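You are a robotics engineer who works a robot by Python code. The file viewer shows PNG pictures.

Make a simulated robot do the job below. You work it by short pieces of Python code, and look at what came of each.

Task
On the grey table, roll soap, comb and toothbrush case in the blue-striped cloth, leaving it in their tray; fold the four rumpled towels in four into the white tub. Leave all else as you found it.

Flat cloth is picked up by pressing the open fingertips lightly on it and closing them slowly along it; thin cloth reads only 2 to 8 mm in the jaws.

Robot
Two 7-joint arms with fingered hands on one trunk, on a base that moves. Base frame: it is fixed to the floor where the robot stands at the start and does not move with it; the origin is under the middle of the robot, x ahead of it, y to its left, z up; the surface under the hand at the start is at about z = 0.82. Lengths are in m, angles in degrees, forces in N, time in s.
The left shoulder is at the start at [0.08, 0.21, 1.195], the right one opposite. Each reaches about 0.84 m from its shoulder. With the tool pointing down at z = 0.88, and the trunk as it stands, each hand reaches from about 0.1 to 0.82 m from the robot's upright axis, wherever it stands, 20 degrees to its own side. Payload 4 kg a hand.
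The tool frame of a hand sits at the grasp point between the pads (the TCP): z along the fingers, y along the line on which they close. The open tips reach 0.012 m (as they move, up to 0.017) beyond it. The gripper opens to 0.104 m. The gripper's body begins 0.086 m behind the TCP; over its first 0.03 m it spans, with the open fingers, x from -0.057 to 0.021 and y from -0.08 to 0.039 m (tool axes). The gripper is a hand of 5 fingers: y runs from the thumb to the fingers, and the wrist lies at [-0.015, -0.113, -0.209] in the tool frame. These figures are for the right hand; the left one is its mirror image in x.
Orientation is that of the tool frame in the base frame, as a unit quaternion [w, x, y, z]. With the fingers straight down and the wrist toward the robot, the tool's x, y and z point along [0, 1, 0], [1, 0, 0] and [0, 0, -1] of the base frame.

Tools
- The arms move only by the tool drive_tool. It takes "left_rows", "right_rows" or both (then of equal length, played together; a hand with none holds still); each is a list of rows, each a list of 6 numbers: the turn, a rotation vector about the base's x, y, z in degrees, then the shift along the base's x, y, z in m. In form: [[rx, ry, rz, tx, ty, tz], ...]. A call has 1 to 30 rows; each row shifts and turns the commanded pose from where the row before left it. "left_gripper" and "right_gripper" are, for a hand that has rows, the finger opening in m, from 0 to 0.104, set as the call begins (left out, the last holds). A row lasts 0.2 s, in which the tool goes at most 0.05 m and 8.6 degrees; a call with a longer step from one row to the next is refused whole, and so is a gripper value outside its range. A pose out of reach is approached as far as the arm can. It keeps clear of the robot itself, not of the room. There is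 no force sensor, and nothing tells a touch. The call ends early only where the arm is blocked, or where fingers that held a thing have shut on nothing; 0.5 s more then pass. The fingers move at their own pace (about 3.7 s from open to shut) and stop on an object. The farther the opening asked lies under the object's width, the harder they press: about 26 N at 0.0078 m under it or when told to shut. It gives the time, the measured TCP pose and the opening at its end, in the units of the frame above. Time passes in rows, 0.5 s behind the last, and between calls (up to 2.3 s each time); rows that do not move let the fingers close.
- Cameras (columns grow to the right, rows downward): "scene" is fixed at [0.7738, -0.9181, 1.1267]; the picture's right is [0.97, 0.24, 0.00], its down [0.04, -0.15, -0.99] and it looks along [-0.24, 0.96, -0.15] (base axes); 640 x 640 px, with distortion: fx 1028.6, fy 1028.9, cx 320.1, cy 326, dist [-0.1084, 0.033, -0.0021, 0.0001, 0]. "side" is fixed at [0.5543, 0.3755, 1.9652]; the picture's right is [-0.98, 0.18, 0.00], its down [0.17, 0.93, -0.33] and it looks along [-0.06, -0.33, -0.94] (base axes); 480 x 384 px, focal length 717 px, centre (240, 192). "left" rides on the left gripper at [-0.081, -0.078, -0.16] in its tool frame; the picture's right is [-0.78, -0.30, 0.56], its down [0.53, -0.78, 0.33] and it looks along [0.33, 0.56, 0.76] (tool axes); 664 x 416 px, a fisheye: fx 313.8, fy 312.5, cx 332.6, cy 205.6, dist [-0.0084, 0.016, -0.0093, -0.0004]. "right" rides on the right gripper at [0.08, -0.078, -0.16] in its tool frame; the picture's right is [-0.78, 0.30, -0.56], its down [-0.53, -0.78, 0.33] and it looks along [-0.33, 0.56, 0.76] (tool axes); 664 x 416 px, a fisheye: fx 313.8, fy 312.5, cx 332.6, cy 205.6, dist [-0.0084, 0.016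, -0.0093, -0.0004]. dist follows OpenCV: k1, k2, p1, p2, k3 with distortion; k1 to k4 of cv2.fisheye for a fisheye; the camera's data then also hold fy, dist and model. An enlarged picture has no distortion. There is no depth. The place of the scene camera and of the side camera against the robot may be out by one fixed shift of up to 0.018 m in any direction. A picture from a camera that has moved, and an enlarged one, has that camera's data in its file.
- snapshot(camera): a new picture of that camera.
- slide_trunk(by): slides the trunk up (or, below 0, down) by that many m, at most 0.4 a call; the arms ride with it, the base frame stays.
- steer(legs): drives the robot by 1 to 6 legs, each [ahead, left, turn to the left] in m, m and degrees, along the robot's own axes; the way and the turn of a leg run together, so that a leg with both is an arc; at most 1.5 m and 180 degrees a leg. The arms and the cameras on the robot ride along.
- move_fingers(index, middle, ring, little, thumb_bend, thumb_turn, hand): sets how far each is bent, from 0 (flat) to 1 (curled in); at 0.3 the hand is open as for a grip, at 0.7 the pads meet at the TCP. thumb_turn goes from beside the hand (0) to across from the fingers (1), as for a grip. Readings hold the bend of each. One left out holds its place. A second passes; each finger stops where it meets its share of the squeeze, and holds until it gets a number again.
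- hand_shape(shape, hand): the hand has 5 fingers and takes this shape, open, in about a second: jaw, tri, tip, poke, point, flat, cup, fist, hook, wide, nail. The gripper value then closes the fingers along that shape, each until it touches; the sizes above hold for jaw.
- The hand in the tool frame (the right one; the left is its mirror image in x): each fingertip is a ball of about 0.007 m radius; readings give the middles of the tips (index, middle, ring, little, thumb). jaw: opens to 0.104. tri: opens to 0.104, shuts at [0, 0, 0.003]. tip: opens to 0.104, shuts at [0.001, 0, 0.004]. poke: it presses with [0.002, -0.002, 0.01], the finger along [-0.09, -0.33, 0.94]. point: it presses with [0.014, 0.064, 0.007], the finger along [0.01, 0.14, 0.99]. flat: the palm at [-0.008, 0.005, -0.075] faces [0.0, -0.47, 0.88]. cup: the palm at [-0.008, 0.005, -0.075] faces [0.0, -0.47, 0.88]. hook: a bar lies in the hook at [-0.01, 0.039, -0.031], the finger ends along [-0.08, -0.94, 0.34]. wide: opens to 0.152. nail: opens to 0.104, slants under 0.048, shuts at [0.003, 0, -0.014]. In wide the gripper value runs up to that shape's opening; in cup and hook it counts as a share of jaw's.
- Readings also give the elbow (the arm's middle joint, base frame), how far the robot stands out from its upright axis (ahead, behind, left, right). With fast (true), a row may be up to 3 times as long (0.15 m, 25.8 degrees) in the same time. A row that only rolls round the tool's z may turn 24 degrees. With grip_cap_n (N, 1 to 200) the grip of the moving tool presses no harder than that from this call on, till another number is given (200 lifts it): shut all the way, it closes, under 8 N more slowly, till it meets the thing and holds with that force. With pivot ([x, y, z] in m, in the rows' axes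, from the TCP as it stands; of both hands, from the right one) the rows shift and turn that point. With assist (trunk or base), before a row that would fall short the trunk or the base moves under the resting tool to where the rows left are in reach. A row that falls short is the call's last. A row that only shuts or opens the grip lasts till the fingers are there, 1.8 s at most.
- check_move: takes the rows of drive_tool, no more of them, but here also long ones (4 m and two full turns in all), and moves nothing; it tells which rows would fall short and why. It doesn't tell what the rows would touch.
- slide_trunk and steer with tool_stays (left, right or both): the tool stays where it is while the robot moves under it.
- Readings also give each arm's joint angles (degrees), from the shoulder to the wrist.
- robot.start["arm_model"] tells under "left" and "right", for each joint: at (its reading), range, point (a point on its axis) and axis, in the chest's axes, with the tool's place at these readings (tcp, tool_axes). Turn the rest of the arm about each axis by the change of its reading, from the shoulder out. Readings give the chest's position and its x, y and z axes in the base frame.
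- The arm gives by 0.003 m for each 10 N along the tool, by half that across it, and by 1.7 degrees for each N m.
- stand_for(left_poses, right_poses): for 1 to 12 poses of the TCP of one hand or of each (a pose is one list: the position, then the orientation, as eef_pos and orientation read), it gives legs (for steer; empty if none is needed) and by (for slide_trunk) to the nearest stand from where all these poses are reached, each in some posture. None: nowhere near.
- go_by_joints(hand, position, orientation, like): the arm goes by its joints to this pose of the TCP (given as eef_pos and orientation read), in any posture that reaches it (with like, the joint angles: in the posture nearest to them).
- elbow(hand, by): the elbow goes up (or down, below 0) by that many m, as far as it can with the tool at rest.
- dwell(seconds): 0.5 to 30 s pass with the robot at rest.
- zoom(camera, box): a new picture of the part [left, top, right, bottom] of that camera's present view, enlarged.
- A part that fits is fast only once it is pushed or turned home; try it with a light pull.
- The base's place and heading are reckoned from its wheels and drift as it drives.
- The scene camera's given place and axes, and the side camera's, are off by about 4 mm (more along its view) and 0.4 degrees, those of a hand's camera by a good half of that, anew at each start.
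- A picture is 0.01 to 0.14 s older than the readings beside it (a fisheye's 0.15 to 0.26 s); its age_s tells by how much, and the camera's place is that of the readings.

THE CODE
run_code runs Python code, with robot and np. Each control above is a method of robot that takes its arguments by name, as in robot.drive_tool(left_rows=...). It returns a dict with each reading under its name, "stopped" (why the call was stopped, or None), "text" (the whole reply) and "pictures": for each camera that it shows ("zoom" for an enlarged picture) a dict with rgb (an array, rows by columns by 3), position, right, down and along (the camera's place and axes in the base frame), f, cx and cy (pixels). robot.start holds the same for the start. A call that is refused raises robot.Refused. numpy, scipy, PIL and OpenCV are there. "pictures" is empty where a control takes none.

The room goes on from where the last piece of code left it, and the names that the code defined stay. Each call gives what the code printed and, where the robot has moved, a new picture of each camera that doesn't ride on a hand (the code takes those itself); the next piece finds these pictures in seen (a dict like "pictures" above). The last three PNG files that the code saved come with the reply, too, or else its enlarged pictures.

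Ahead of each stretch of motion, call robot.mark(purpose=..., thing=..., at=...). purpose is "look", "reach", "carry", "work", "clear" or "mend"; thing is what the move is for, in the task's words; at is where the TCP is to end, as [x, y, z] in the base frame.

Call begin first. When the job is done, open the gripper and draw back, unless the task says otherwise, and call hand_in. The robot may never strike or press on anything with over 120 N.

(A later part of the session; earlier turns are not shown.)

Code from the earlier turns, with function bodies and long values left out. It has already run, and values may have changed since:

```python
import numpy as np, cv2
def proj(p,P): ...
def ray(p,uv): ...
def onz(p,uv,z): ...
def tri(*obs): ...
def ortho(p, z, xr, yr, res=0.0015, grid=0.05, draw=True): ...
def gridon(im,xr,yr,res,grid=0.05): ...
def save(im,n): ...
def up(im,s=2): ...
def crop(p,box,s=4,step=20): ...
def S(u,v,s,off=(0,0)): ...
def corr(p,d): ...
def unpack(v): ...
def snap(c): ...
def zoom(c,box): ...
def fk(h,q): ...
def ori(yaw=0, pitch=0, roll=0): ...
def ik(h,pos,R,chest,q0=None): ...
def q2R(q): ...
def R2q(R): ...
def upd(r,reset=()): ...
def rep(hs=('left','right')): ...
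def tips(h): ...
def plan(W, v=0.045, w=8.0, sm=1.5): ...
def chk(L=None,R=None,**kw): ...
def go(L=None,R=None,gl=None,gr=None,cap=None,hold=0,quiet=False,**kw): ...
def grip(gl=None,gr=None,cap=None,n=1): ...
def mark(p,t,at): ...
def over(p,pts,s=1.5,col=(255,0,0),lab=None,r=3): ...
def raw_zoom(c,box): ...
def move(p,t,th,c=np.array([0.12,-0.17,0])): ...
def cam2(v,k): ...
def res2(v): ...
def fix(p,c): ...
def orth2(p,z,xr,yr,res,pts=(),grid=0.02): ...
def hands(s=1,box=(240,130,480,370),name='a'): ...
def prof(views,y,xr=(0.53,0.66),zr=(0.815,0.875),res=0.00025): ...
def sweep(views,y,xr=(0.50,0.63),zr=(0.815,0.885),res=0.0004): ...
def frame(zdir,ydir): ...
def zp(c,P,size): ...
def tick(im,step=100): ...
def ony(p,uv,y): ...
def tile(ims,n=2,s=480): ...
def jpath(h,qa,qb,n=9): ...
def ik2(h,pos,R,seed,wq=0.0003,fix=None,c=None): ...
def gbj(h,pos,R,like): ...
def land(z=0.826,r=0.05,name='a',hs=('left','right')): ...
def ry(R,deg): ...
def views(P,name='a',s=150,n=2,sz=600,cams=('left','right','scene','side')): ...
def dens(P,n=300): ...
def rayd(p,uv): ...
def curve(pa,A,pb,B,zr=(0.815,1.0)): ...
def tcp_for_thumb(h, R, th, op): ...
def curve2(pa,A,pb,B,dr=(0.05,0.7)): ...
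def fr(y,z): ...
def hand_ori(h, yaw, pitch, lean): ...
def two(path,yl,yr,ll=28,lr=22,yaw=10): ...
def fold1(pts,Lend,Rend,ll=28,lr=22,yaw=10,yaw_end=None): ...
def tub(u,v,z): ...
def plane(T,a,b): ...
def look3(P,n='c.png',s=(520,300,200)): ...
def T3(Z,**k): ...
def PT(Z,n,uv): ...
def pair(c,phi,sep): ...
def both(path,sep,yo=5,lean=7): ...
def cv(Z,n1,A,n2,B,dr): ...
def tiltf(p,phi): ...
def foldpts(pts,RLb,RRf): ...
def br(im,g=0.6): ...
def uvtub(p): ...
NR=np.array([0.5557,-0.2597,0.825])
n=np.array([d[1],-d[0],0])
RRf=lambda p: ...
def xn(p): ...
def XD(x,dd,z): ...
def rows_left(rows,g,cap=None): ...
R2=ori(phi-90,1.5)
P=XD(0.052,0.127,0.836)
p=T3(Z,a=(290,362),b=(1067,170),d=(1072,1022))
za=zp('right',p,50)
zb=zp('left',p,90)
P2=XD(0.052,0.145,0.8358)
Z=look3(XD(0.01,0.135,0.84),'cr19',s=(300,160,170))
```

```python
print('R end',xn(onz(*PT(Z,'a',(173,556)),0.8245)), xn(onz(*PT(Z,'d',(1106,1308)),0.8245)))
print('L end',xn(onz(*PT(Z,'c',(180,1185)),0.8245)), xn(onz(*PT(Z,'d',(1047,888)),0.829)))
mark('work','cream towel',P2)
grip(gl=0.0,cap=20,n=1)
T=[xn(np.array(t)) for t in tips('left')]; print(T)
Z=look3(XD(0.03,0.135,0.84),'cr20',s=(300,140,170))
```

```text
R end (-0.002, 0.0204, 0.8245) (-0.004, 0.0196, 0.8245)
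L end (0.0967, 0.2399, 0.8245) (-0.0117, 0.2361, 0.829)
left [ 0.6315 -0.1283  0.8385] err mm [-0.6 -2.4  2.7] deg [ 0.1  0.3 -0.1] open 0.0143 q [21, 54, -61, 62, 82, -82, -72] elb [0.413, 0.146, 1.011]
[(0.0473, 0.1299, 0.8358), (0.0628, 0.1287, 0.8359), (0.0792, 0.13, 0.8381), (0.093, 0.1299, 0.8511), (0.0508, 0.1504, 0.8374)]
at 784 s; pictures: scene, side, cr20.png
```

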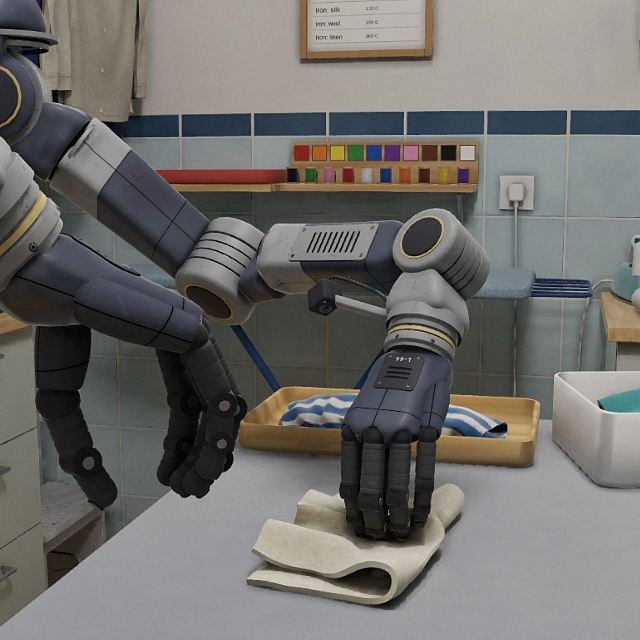

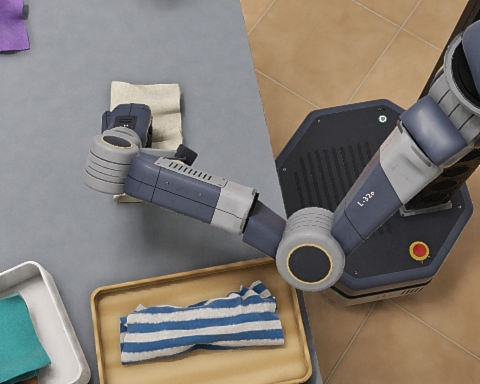

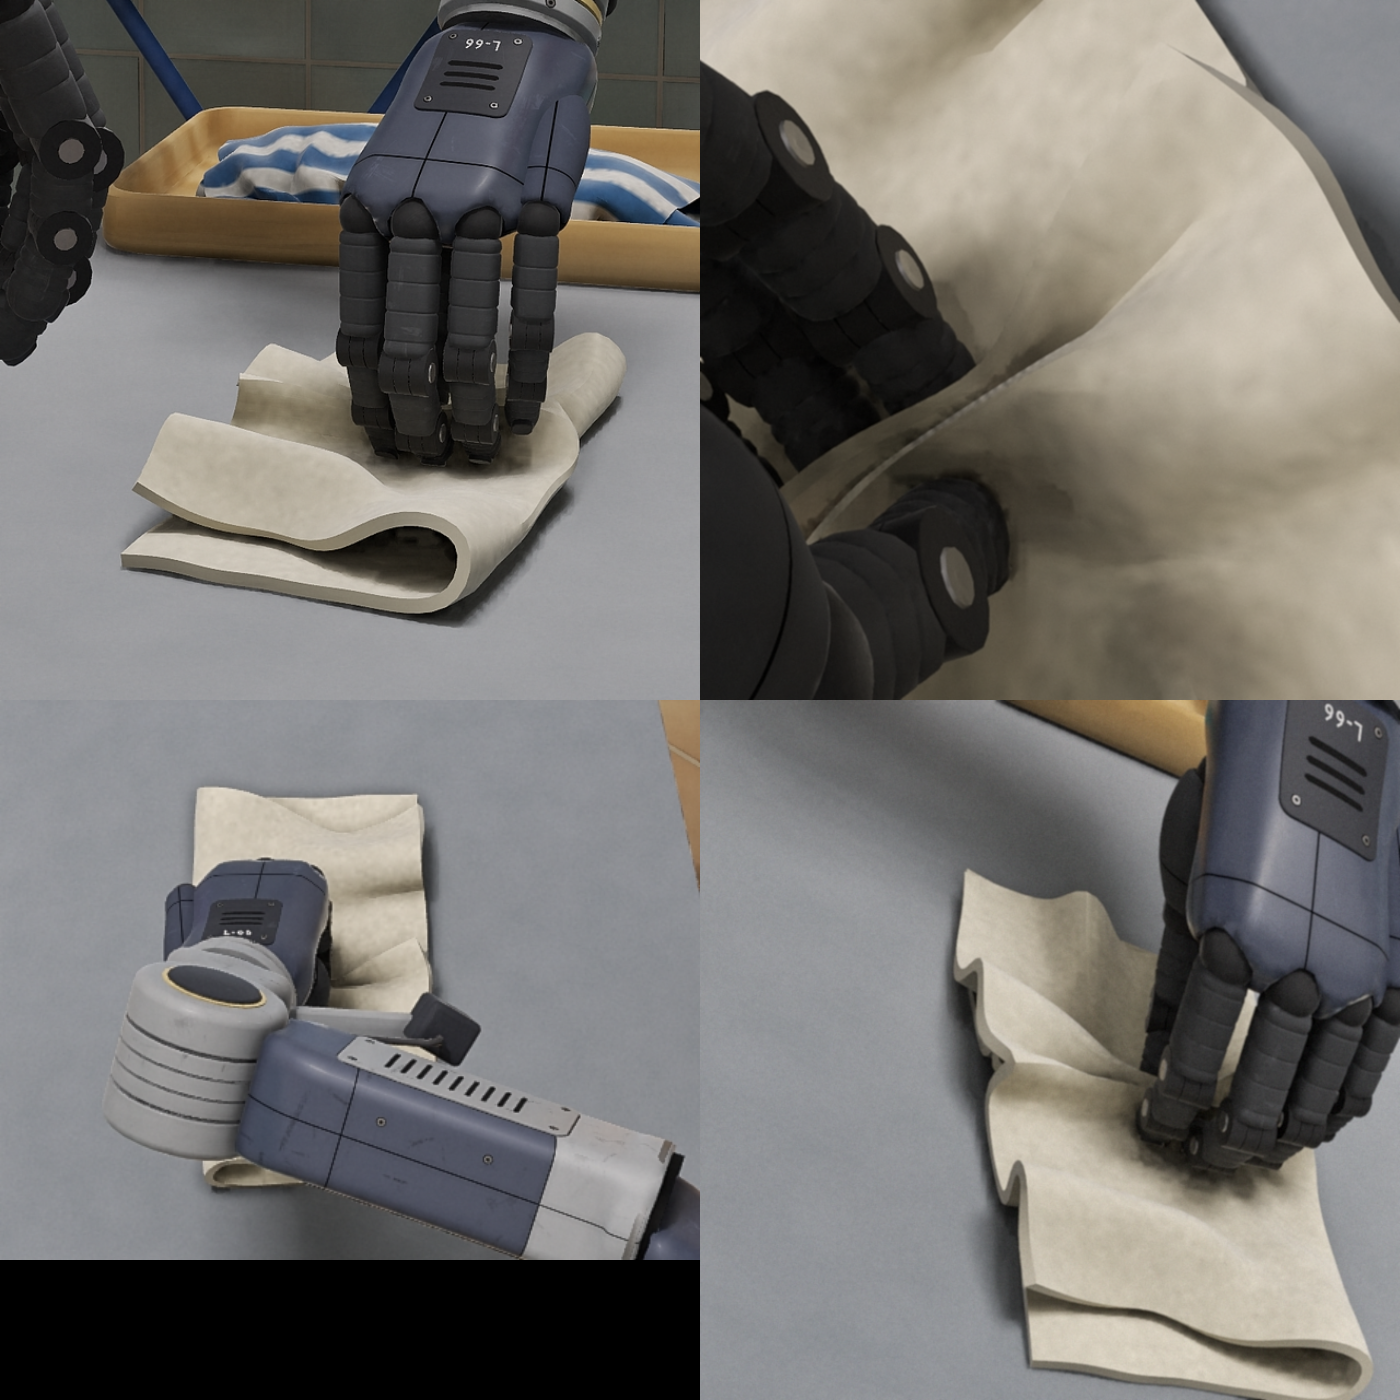

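```python
mark('work','cream towel',XD(0.052,0.14,0.868))
go(L=[(XD(0.052,0.141,0.868),R2)],v=0.006)
T=[xn(np.array(t)) for t in tips('left')]; print(T)
Z=look3(XD(0.01,0.135,0.845),'cr21',s=(300,160,170))
```

```text
left [ 0.6309 -0.1317  0.8696] err mm [-0.5 -1.8  1.6] deg [ 0.3  0.3 -0.1] open 0.0059 q [22, 57, -61, 65, 84, -83, -68] elb [0.421, 0.15, 1.023]
[(0.0456, 0.1267, 0.865), (0.0626, 0.1273, 0.8658), (0.0803, 0.1332, 0.8684), (0.0937, 0.1328, 0.8811), (0.0501, 0.147, 0.8678)]
at 786 s; pictures: scene, side, cr21.png
```

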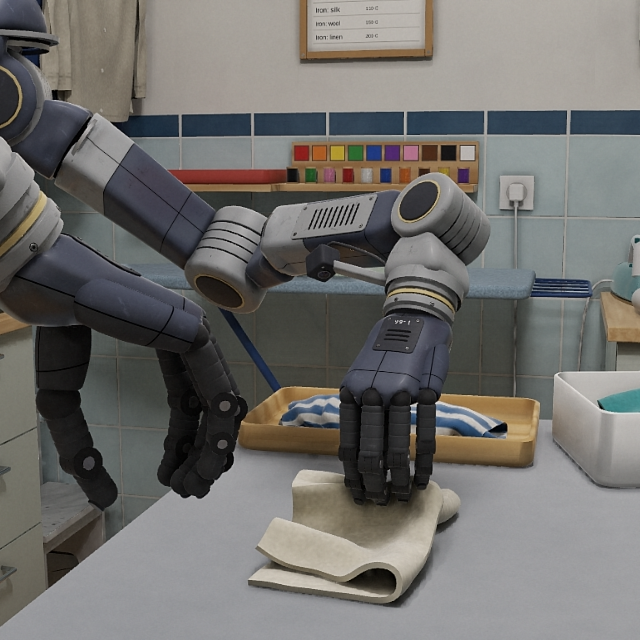

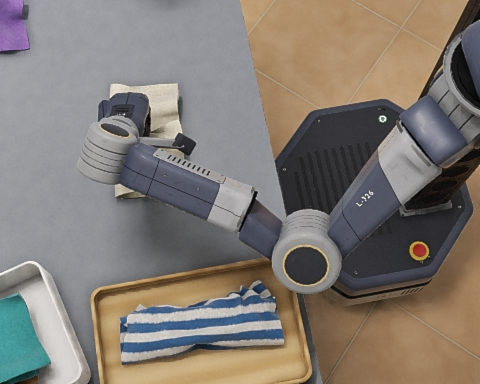

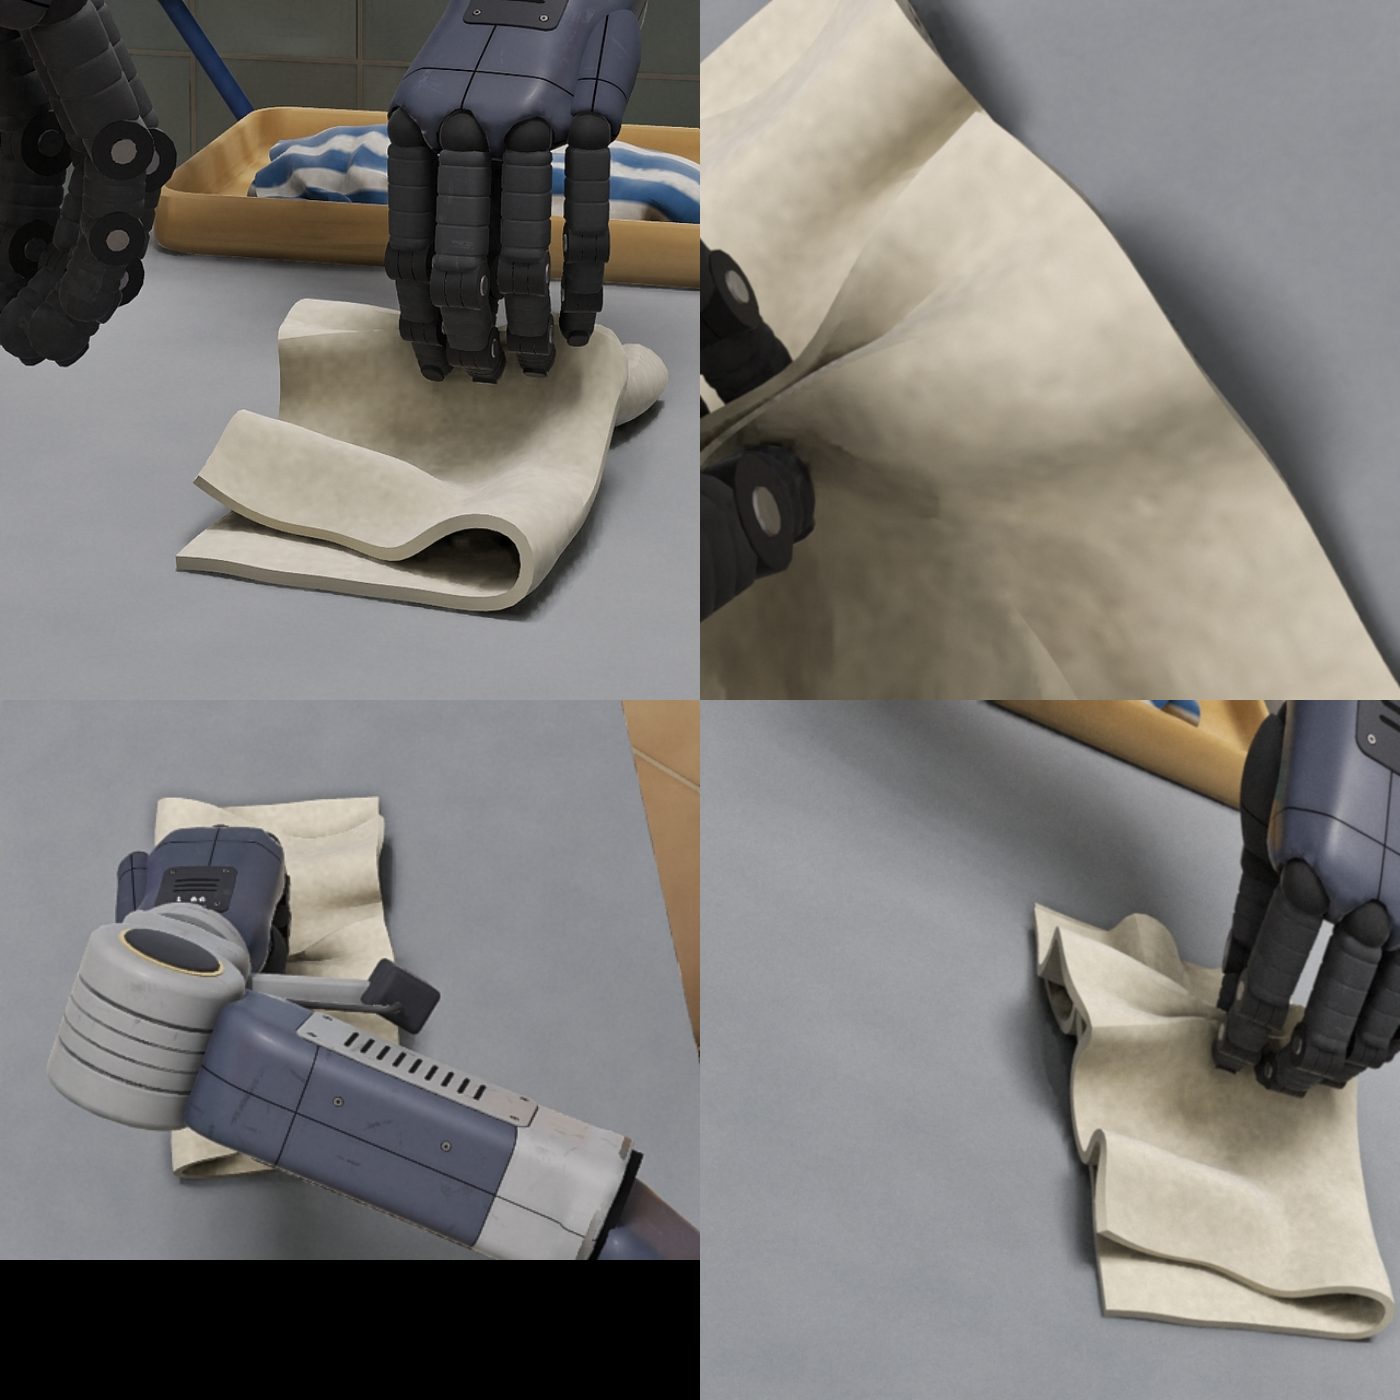

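```python
print('R end',xn(onz(*PT(Z,'a',(176,557)),0.8245)), xn(onz(*PT(Z,'d',(1104,1310)),0.8245)))
print('L end',xn(onz(*PT(Z,'c',(182,1176)),0.8245)), xn(onz(*PT(Z,'d',(1036,905)),0.8245)))
p=XD(-0.005,0.13,0.85)
za=zp('right',p,70); zb=zp('left',p,260)
save(tile([br(za['rgb']),zb['rgb']],2,800),'cr22.png')
```

```text
R end (-0.0008, 0.0201, 0.8245) (-0.0032, 0.0188, 0.8245)
L end (0.096, 0.2334, 0.8245) (-0.0139, 0.2288, 0.8245)
at 786 s; pictures: cr22.png
```

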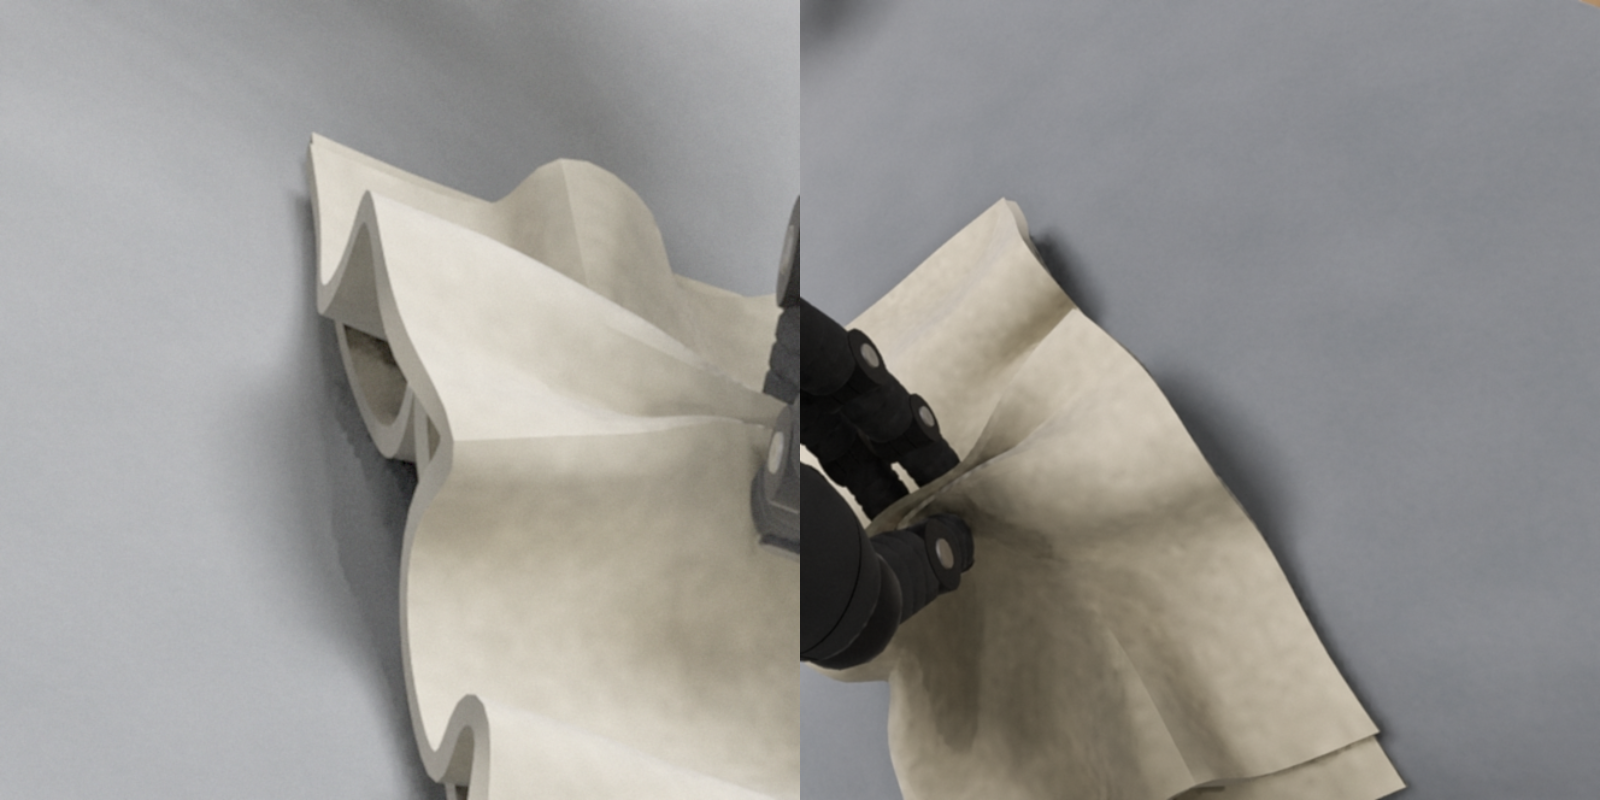

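```python
s=za['rgb'].shape[1]/800
def onx(p,uv,x):
    a=onz(p,uv,0.80); b=onz(p,uv,0.90); xa=(a-NR)@n; xb=(b-NR)@n; t=(x-xa)/(xb-xa); return a+t*(b-a)
print('valley on table',xn(onz(za,(395*s,458*s),0.8215)))
for uv in [(395,458),(415,400),(425,470),(368,192),(452,440),(325,315),(437,780)]:
    print(uv,[xn(onx(za,(uv[0]*s,uv[1]*s),x))[1:] for x in (-0.004,-0.010,-0.016)])
Z=look3(XD(0.11,0.135,0.845),'cr23',s=(200,200,100))
```

```text
valley on table (-0.0051, 0.1599, 0.8215)
(395, 458) [(0.1651, 0.8172), (0.1376, 0.8397), (0.1102, 0.8621)]
(415, 400) [(0.1619, 0.8322), (0.1347, 0.8535), (0.1074, 0.8748)]
(425, 470) [(0.1445, 0.8337), (0.1186, 0.8549), (0.0927, 0.8761)]
(368, 192) [(0.231, 0.817), (0.1985, 0.8395), (0.166, 0.8619)]
(452, 440) [(0.1339, 0.8494), (0.1088, 0.8694), (0.0837, 0.8894)]
(325, 315) [(0.2446, 0.7792), (0.2111, 0.8045), (0.1776, 0.8299)]
(437, 780) [(0.0896, 0.8227), (0.0679, 0.8447), (0.0462, 0.8667)]
at 786 s; pictures: cr23.png
```

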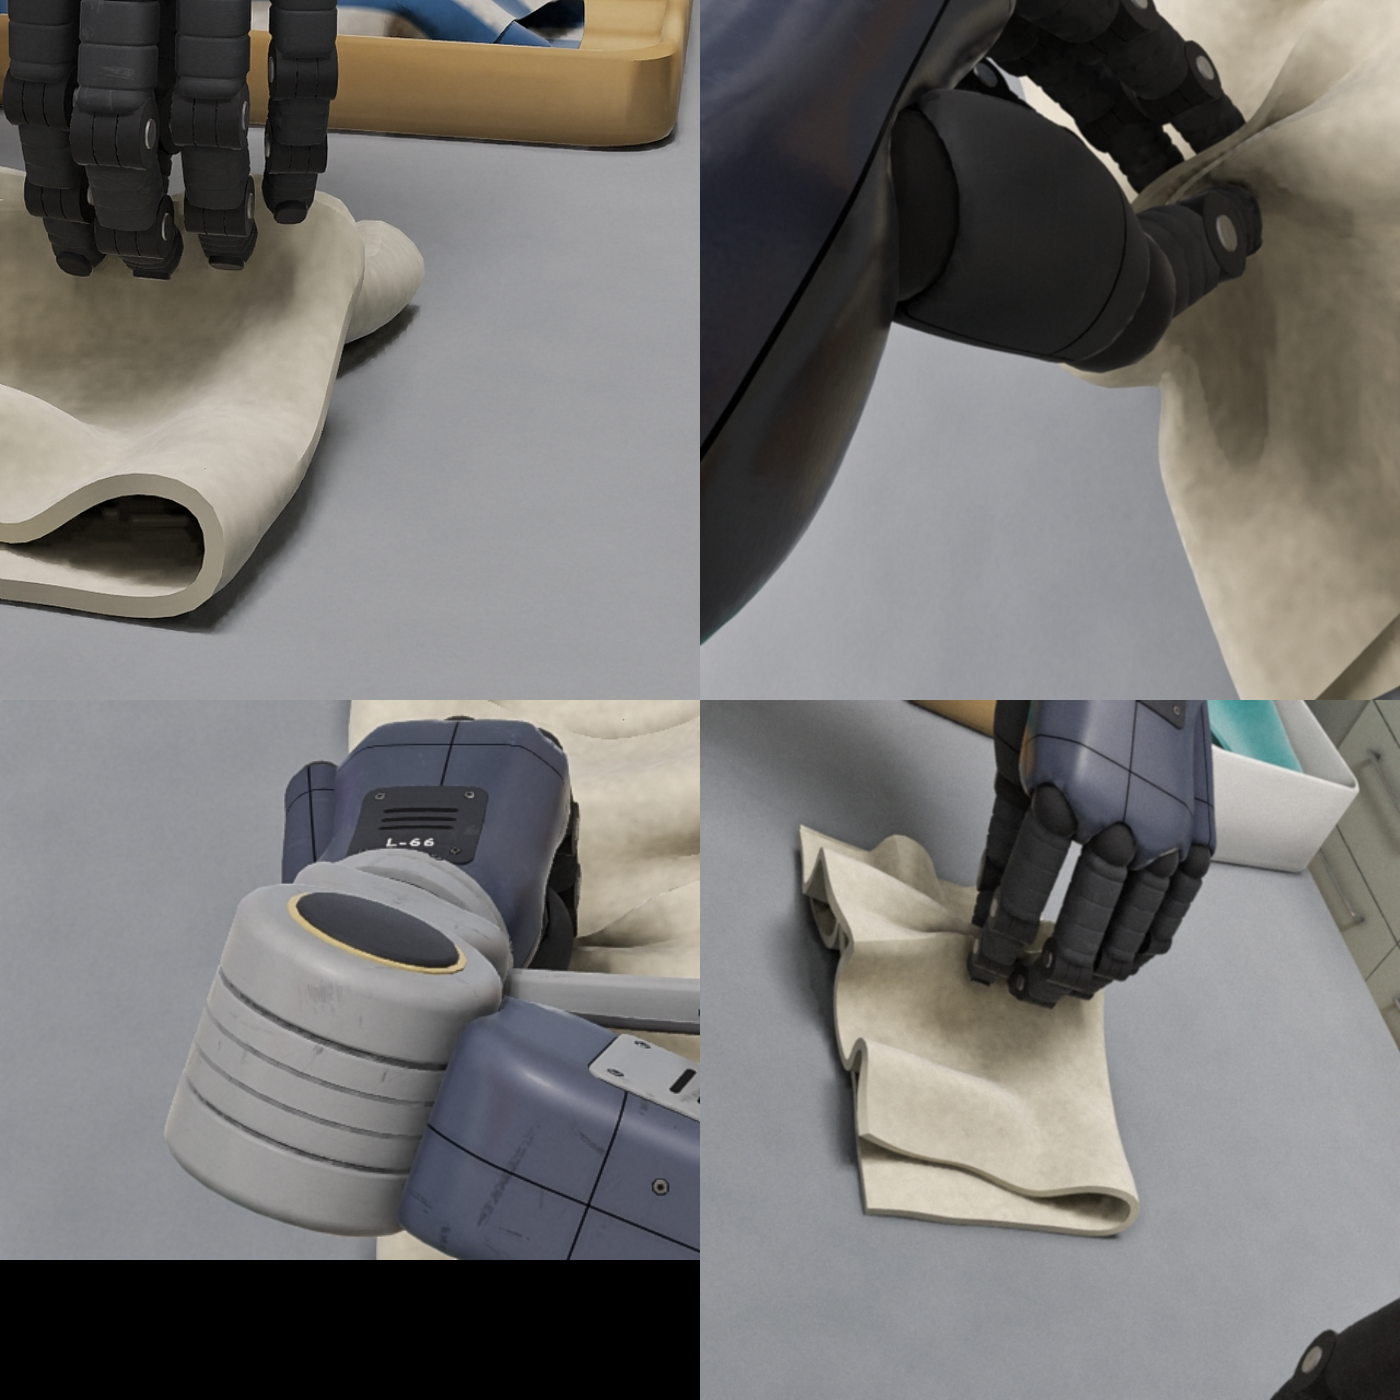

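```python
mark('mend','cream towel',XD(0.048,0.132,0.876))
go(L=[(XD(0.052,0.136,0.880),R2)],v=0.006,quiet=True)
grip(gl=0.036,n=2)
Z=look3(XD(0.02,0.135,0.85),'cr24',s=(300,200,170))
p=XD(-0.005,0.13,0.85)
za=zp('right',p,70); save(br(za['rgb']),'cr25.png')
```

```text
left [ 0.6307 -0.1369  0.8819] err mm [ 0.2 -2.1  1.9] deg [ 0.3  0.3 -0.1] open 0.0364 q [21, 58, -61, 66, 84, -84, -66] elb [0.426, 0.149, 1.027]
at 788 s; pictures: scene, side, cr24.png, cr25.png
```

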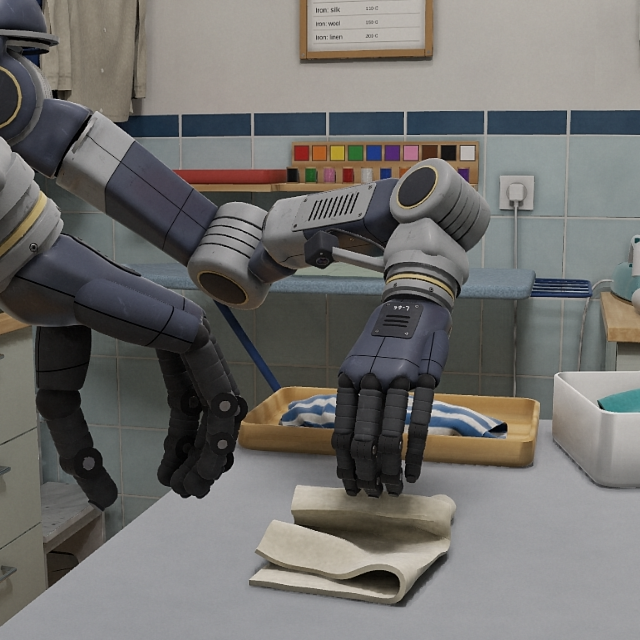

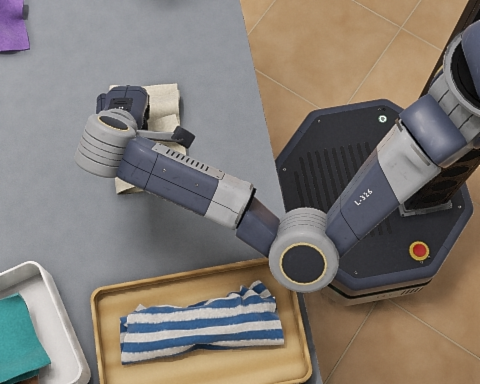

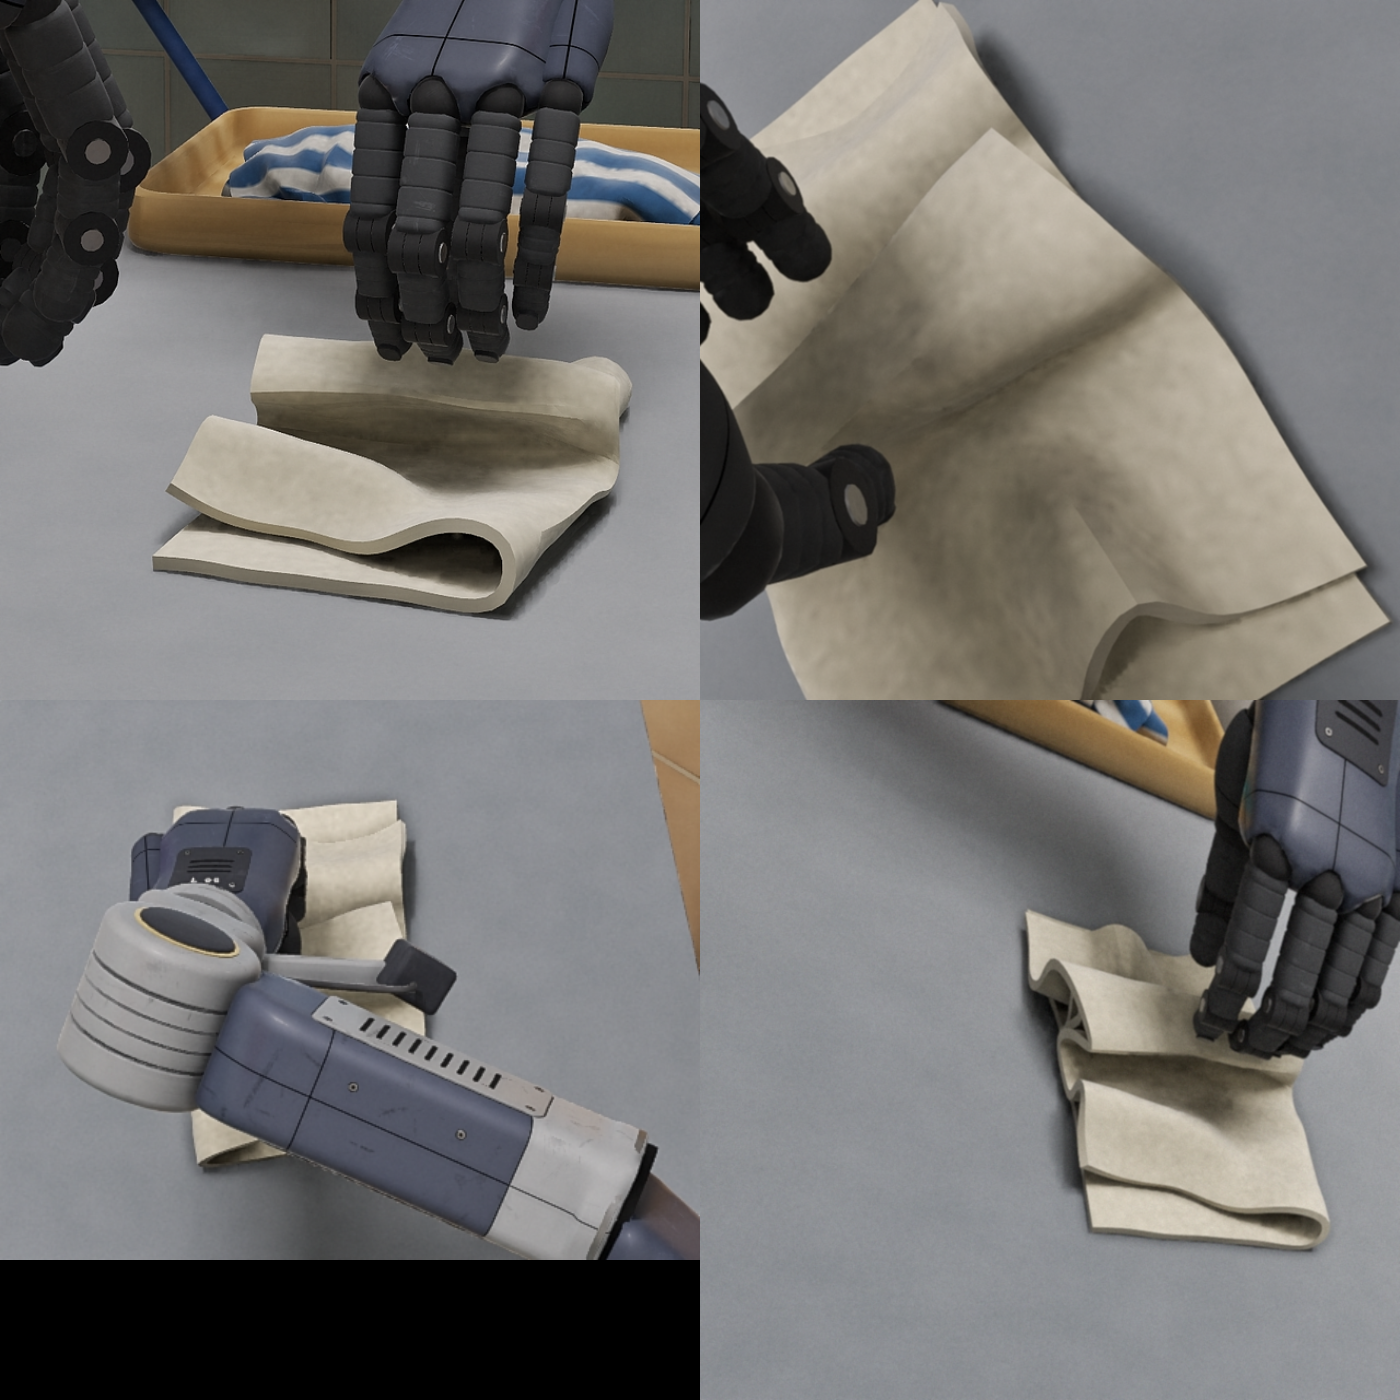

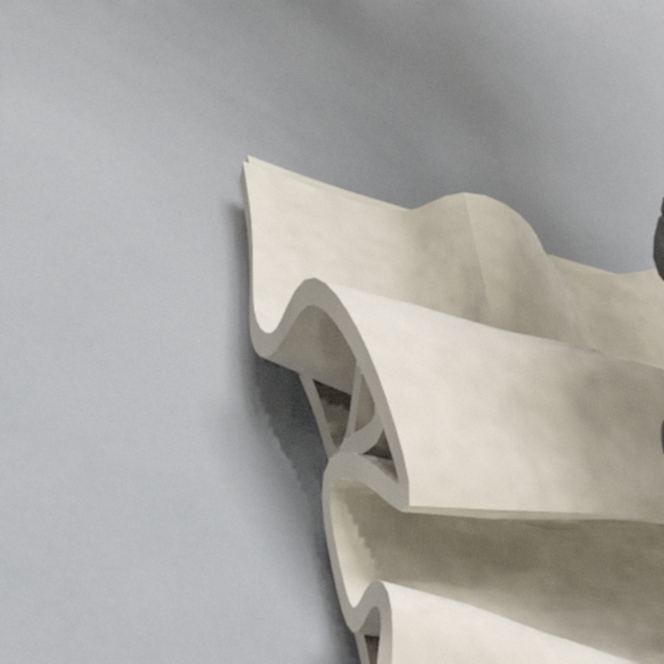

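```python
p=T3(Z,a=(252,392),b=(990,130),d=(1094,1052),c=(392,902)); print('overhang tip',xn(p))
p=T3(Z,a=(263,336),d=(1055,961)); print('top',xn(p))
p=T3(Z,b=(1172,275),d=(1035,990)); print('left foot',xn(p))
p=T3(Z,a=(213,416),d=(1084,1080)); print('tent',xn(p))
print('L ends',xn(onz(*PT(Z,'b',(1389,622)),0.8245)),xn(onz(*PT(Z,'b',(1365,567)),0.830)))
print('R end',xn(onz(*PT(Z,'a',(153,558)),0.8245)))
p=T3(Z,a=(167,484),d=(1082,1166)); print('top R corner',xn(p))
```

```text
[ 0.5719 -0.1676  0.8554] [0.0008 0.0016 0.0018 0.0004]
overhang tip (0.0, 0.0935, 0.8554)
[ 0.564  -0.1233  0.8611] [0.0007 0.0007]
top (-0.0155, 0.1358, 0.8611)
[ 0.5629 -0.119   0.8384] [0.0026 0.0026]
left foot (-0.0173, 0.1398, 0.8384)
[ 0.5628 -0.1824  0.8518] [0.0001 0.0001]
tent (-0.0064, 0.0773, 0.8518)
L ends (-0.0134, 0.2115, 0.8245) (-0.0153, 0.2024, 0.83)
R end (0.0005, 0.0195, 0.8245)
[ 0.5564 -0.218   0.8394] [0.0013 0.0013]
top R corner (-0.0066, 0.0411, 0.8394)
at 788 s; pictures: none, as the robot has not moved
```

```python
P3=XD(0.048,0.1195,0.8368)
mark('mend','cream towel',P3)
go(L=[(XD(0.048,0.1195,0.878),R2)],gl=0.061,v=0.005,hold=1,quiet=True)
go(L=[(P3,R2)],v=0.009)
print([xn(np.array(t)) for t in tips('left')])
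grip(gl=0.034,cap=20,n=2)
print([xn(np.array(t)) for t in tips('left')])
Z=look3(XD(0.02,0.125,0.85),'cr26',s=(300,200,170))
p=XD(-0.005,0.12,0.85)
za=zp('right',p,70); save(br(za['rgb']),'cr27.png')
```

```text
left [ 0.6234 -0.1517  0.8392] err mm [-0.3 -1.4  2.4] deg [ 0.3  0.3 -0.1] open 0.0602 q [19, 54, -62, 64, 81, -80, -69] elb [0.416, 0.137, 1.009]
[(0.0419, 0.081, 0.8361), (0.0582, 0.0814, 0.8356), (0.0761, 0.0801, 0.8394), (0.0912, 0.0781, 0.8523), (0.0486, 0.1575, 0.8353)]
left [ 0.6235 -0.1525  0.8401] err mm [-0.2 -2.2  3.3] deg [ 0.1  0.3 -0.1] open 0.0269 q [19, 54, -62, 64, 81, -80, -69] elb [0.416, 0.137, 1.009]
[(0.0421, 0.0988, 0.8372), (0.0593, 0.097, 0.8373), (0.0755, 0.1005, 0.8405), (0.0906, 0.0987, 0.8525), (0.0475, 0.1299, 0.8389)]
at 793 s; pictures: scene, side, cr26.png, cr27.png
```

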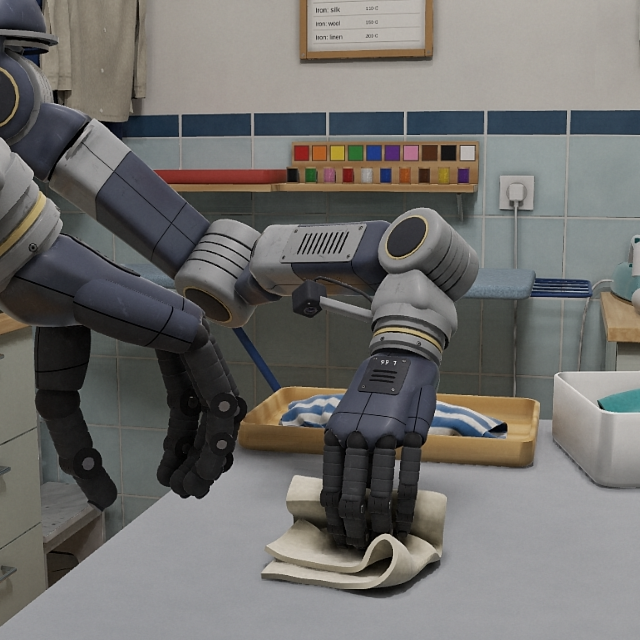

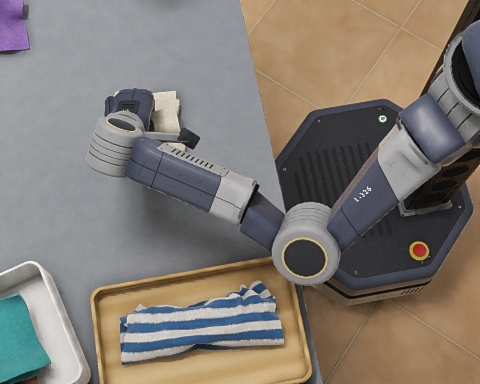

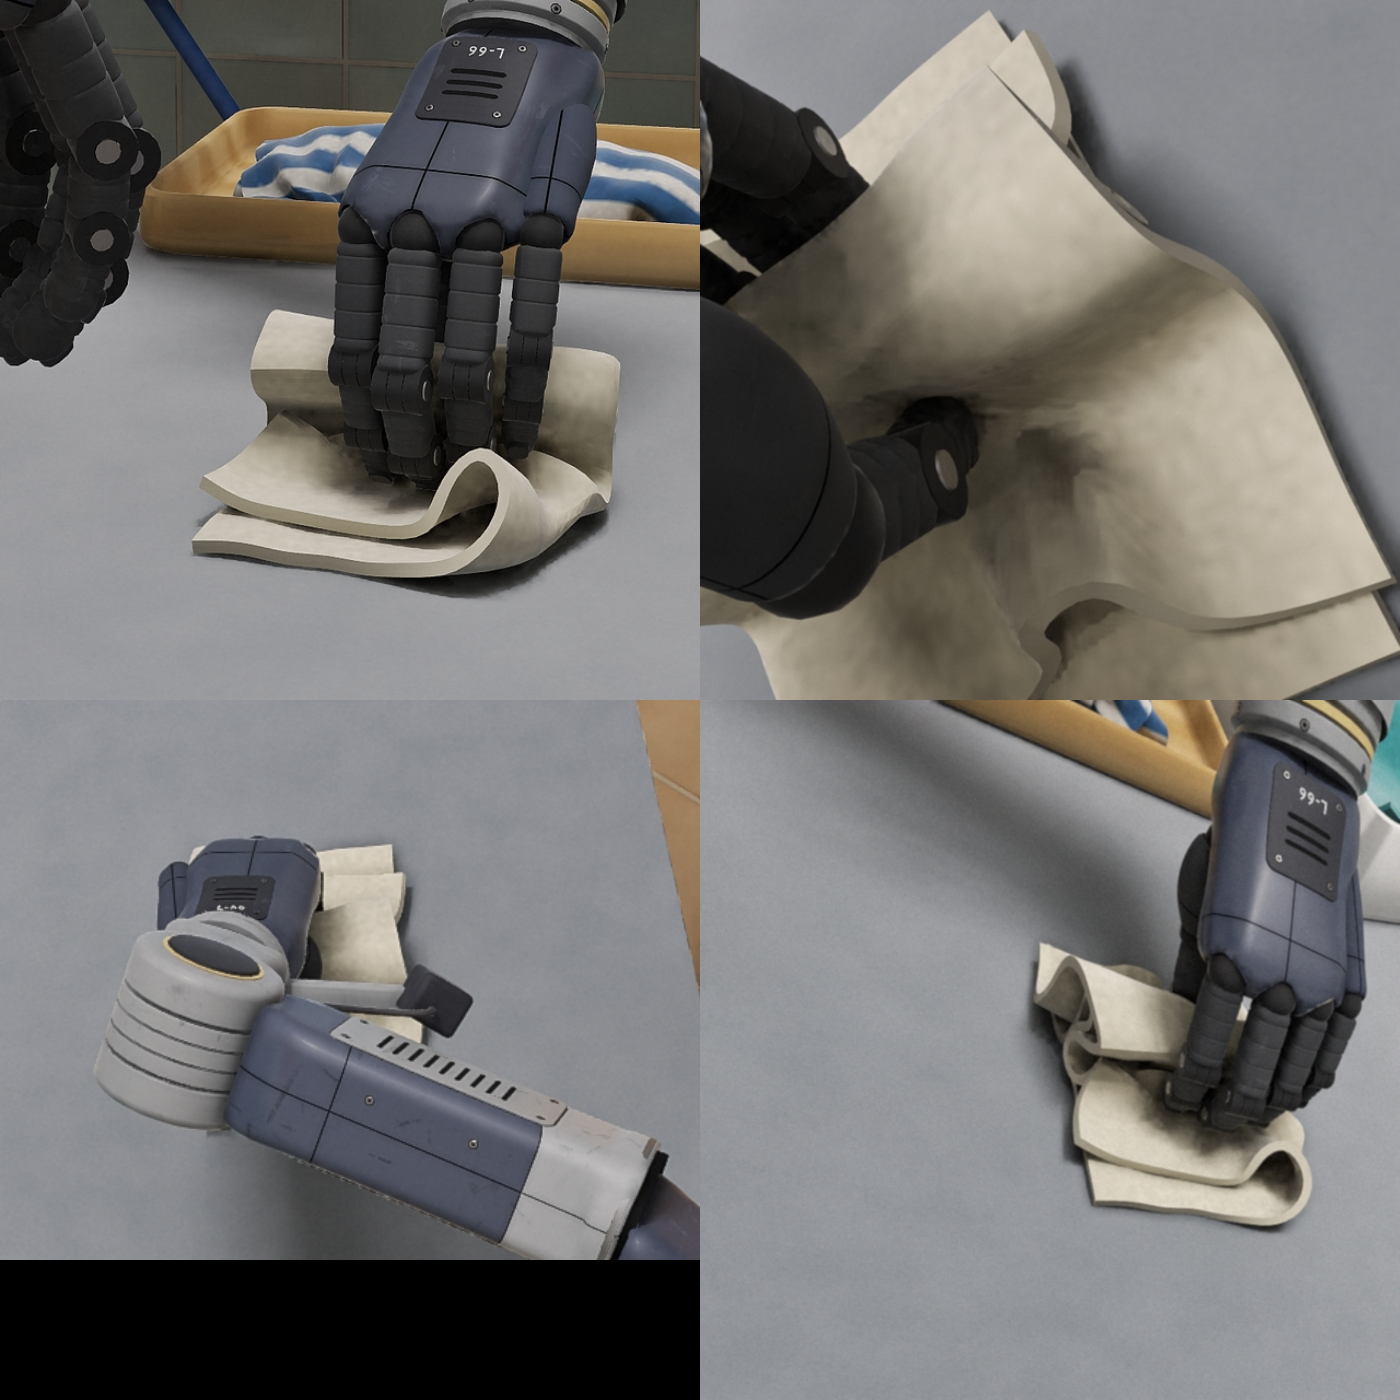

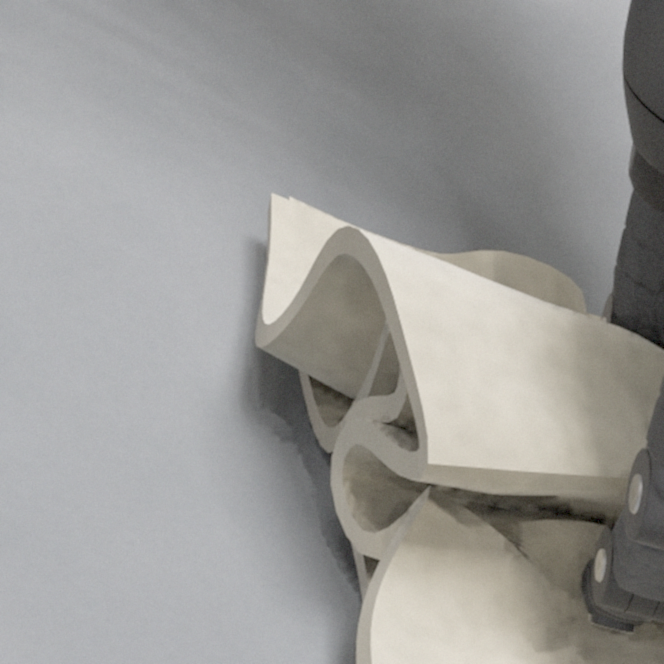

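```python
mark('work','cream towel',XD(0.048,0.118,0.875))
go(L=[(XD(0.048,0.118,0.852),R2)],v=0.006,quiet=True)
grip(gl=0.0,cap=20,n=1)
T=tips('left'); print([xn(np.array(t)) for t in T], np.linalg.norm(np.array(T[0])-np.array(T[4])))
go(L=[(XD(0.048,0.118,0.880),R2)],v=0.006)
T=tips('left'); print(np.linalg.norm(np.array(T[0])-np.array(T[4])))
Z=look3(XD(0.02,0.12,0.86),'cr28',s=(300,200,170))
p=XD(-0.005,0.12,0.865)
za=zp('right',p,80); save(br(za['rgb']),'cr29.png')
```

```text
left [ 0.6237 -0.1536  0.8532] err mm [ 0.3 -1.8  1.2] deg [ 0.1  0.3 -0.1] open 0.016 q [20, 55, -62, 65, 82, -80, -67] elb [0.42, 0.14, 1.016]
[(0.043, 0.1017, 0.851), (0.0591, 0.1021, 0.8504), (0.0756, 0.1026, 0.8538), (0.0903, 0.1038, 0.8645), (0.0473, 0.1287, 0.851)] 0.02733367885960471
left [ 0.6231 -0.1528  0.8817] err mm [-0.3 -1.   1.7] deg [ 0.3  0.3 -0.1] open 0.0092 q [20, 57, -61, 67, 83, -83, -64] elb [0.426, 0.143, 1.025]
0.02548940956554312
at 797 s; pictures: scene, side, cr28.png, cr29.png
```

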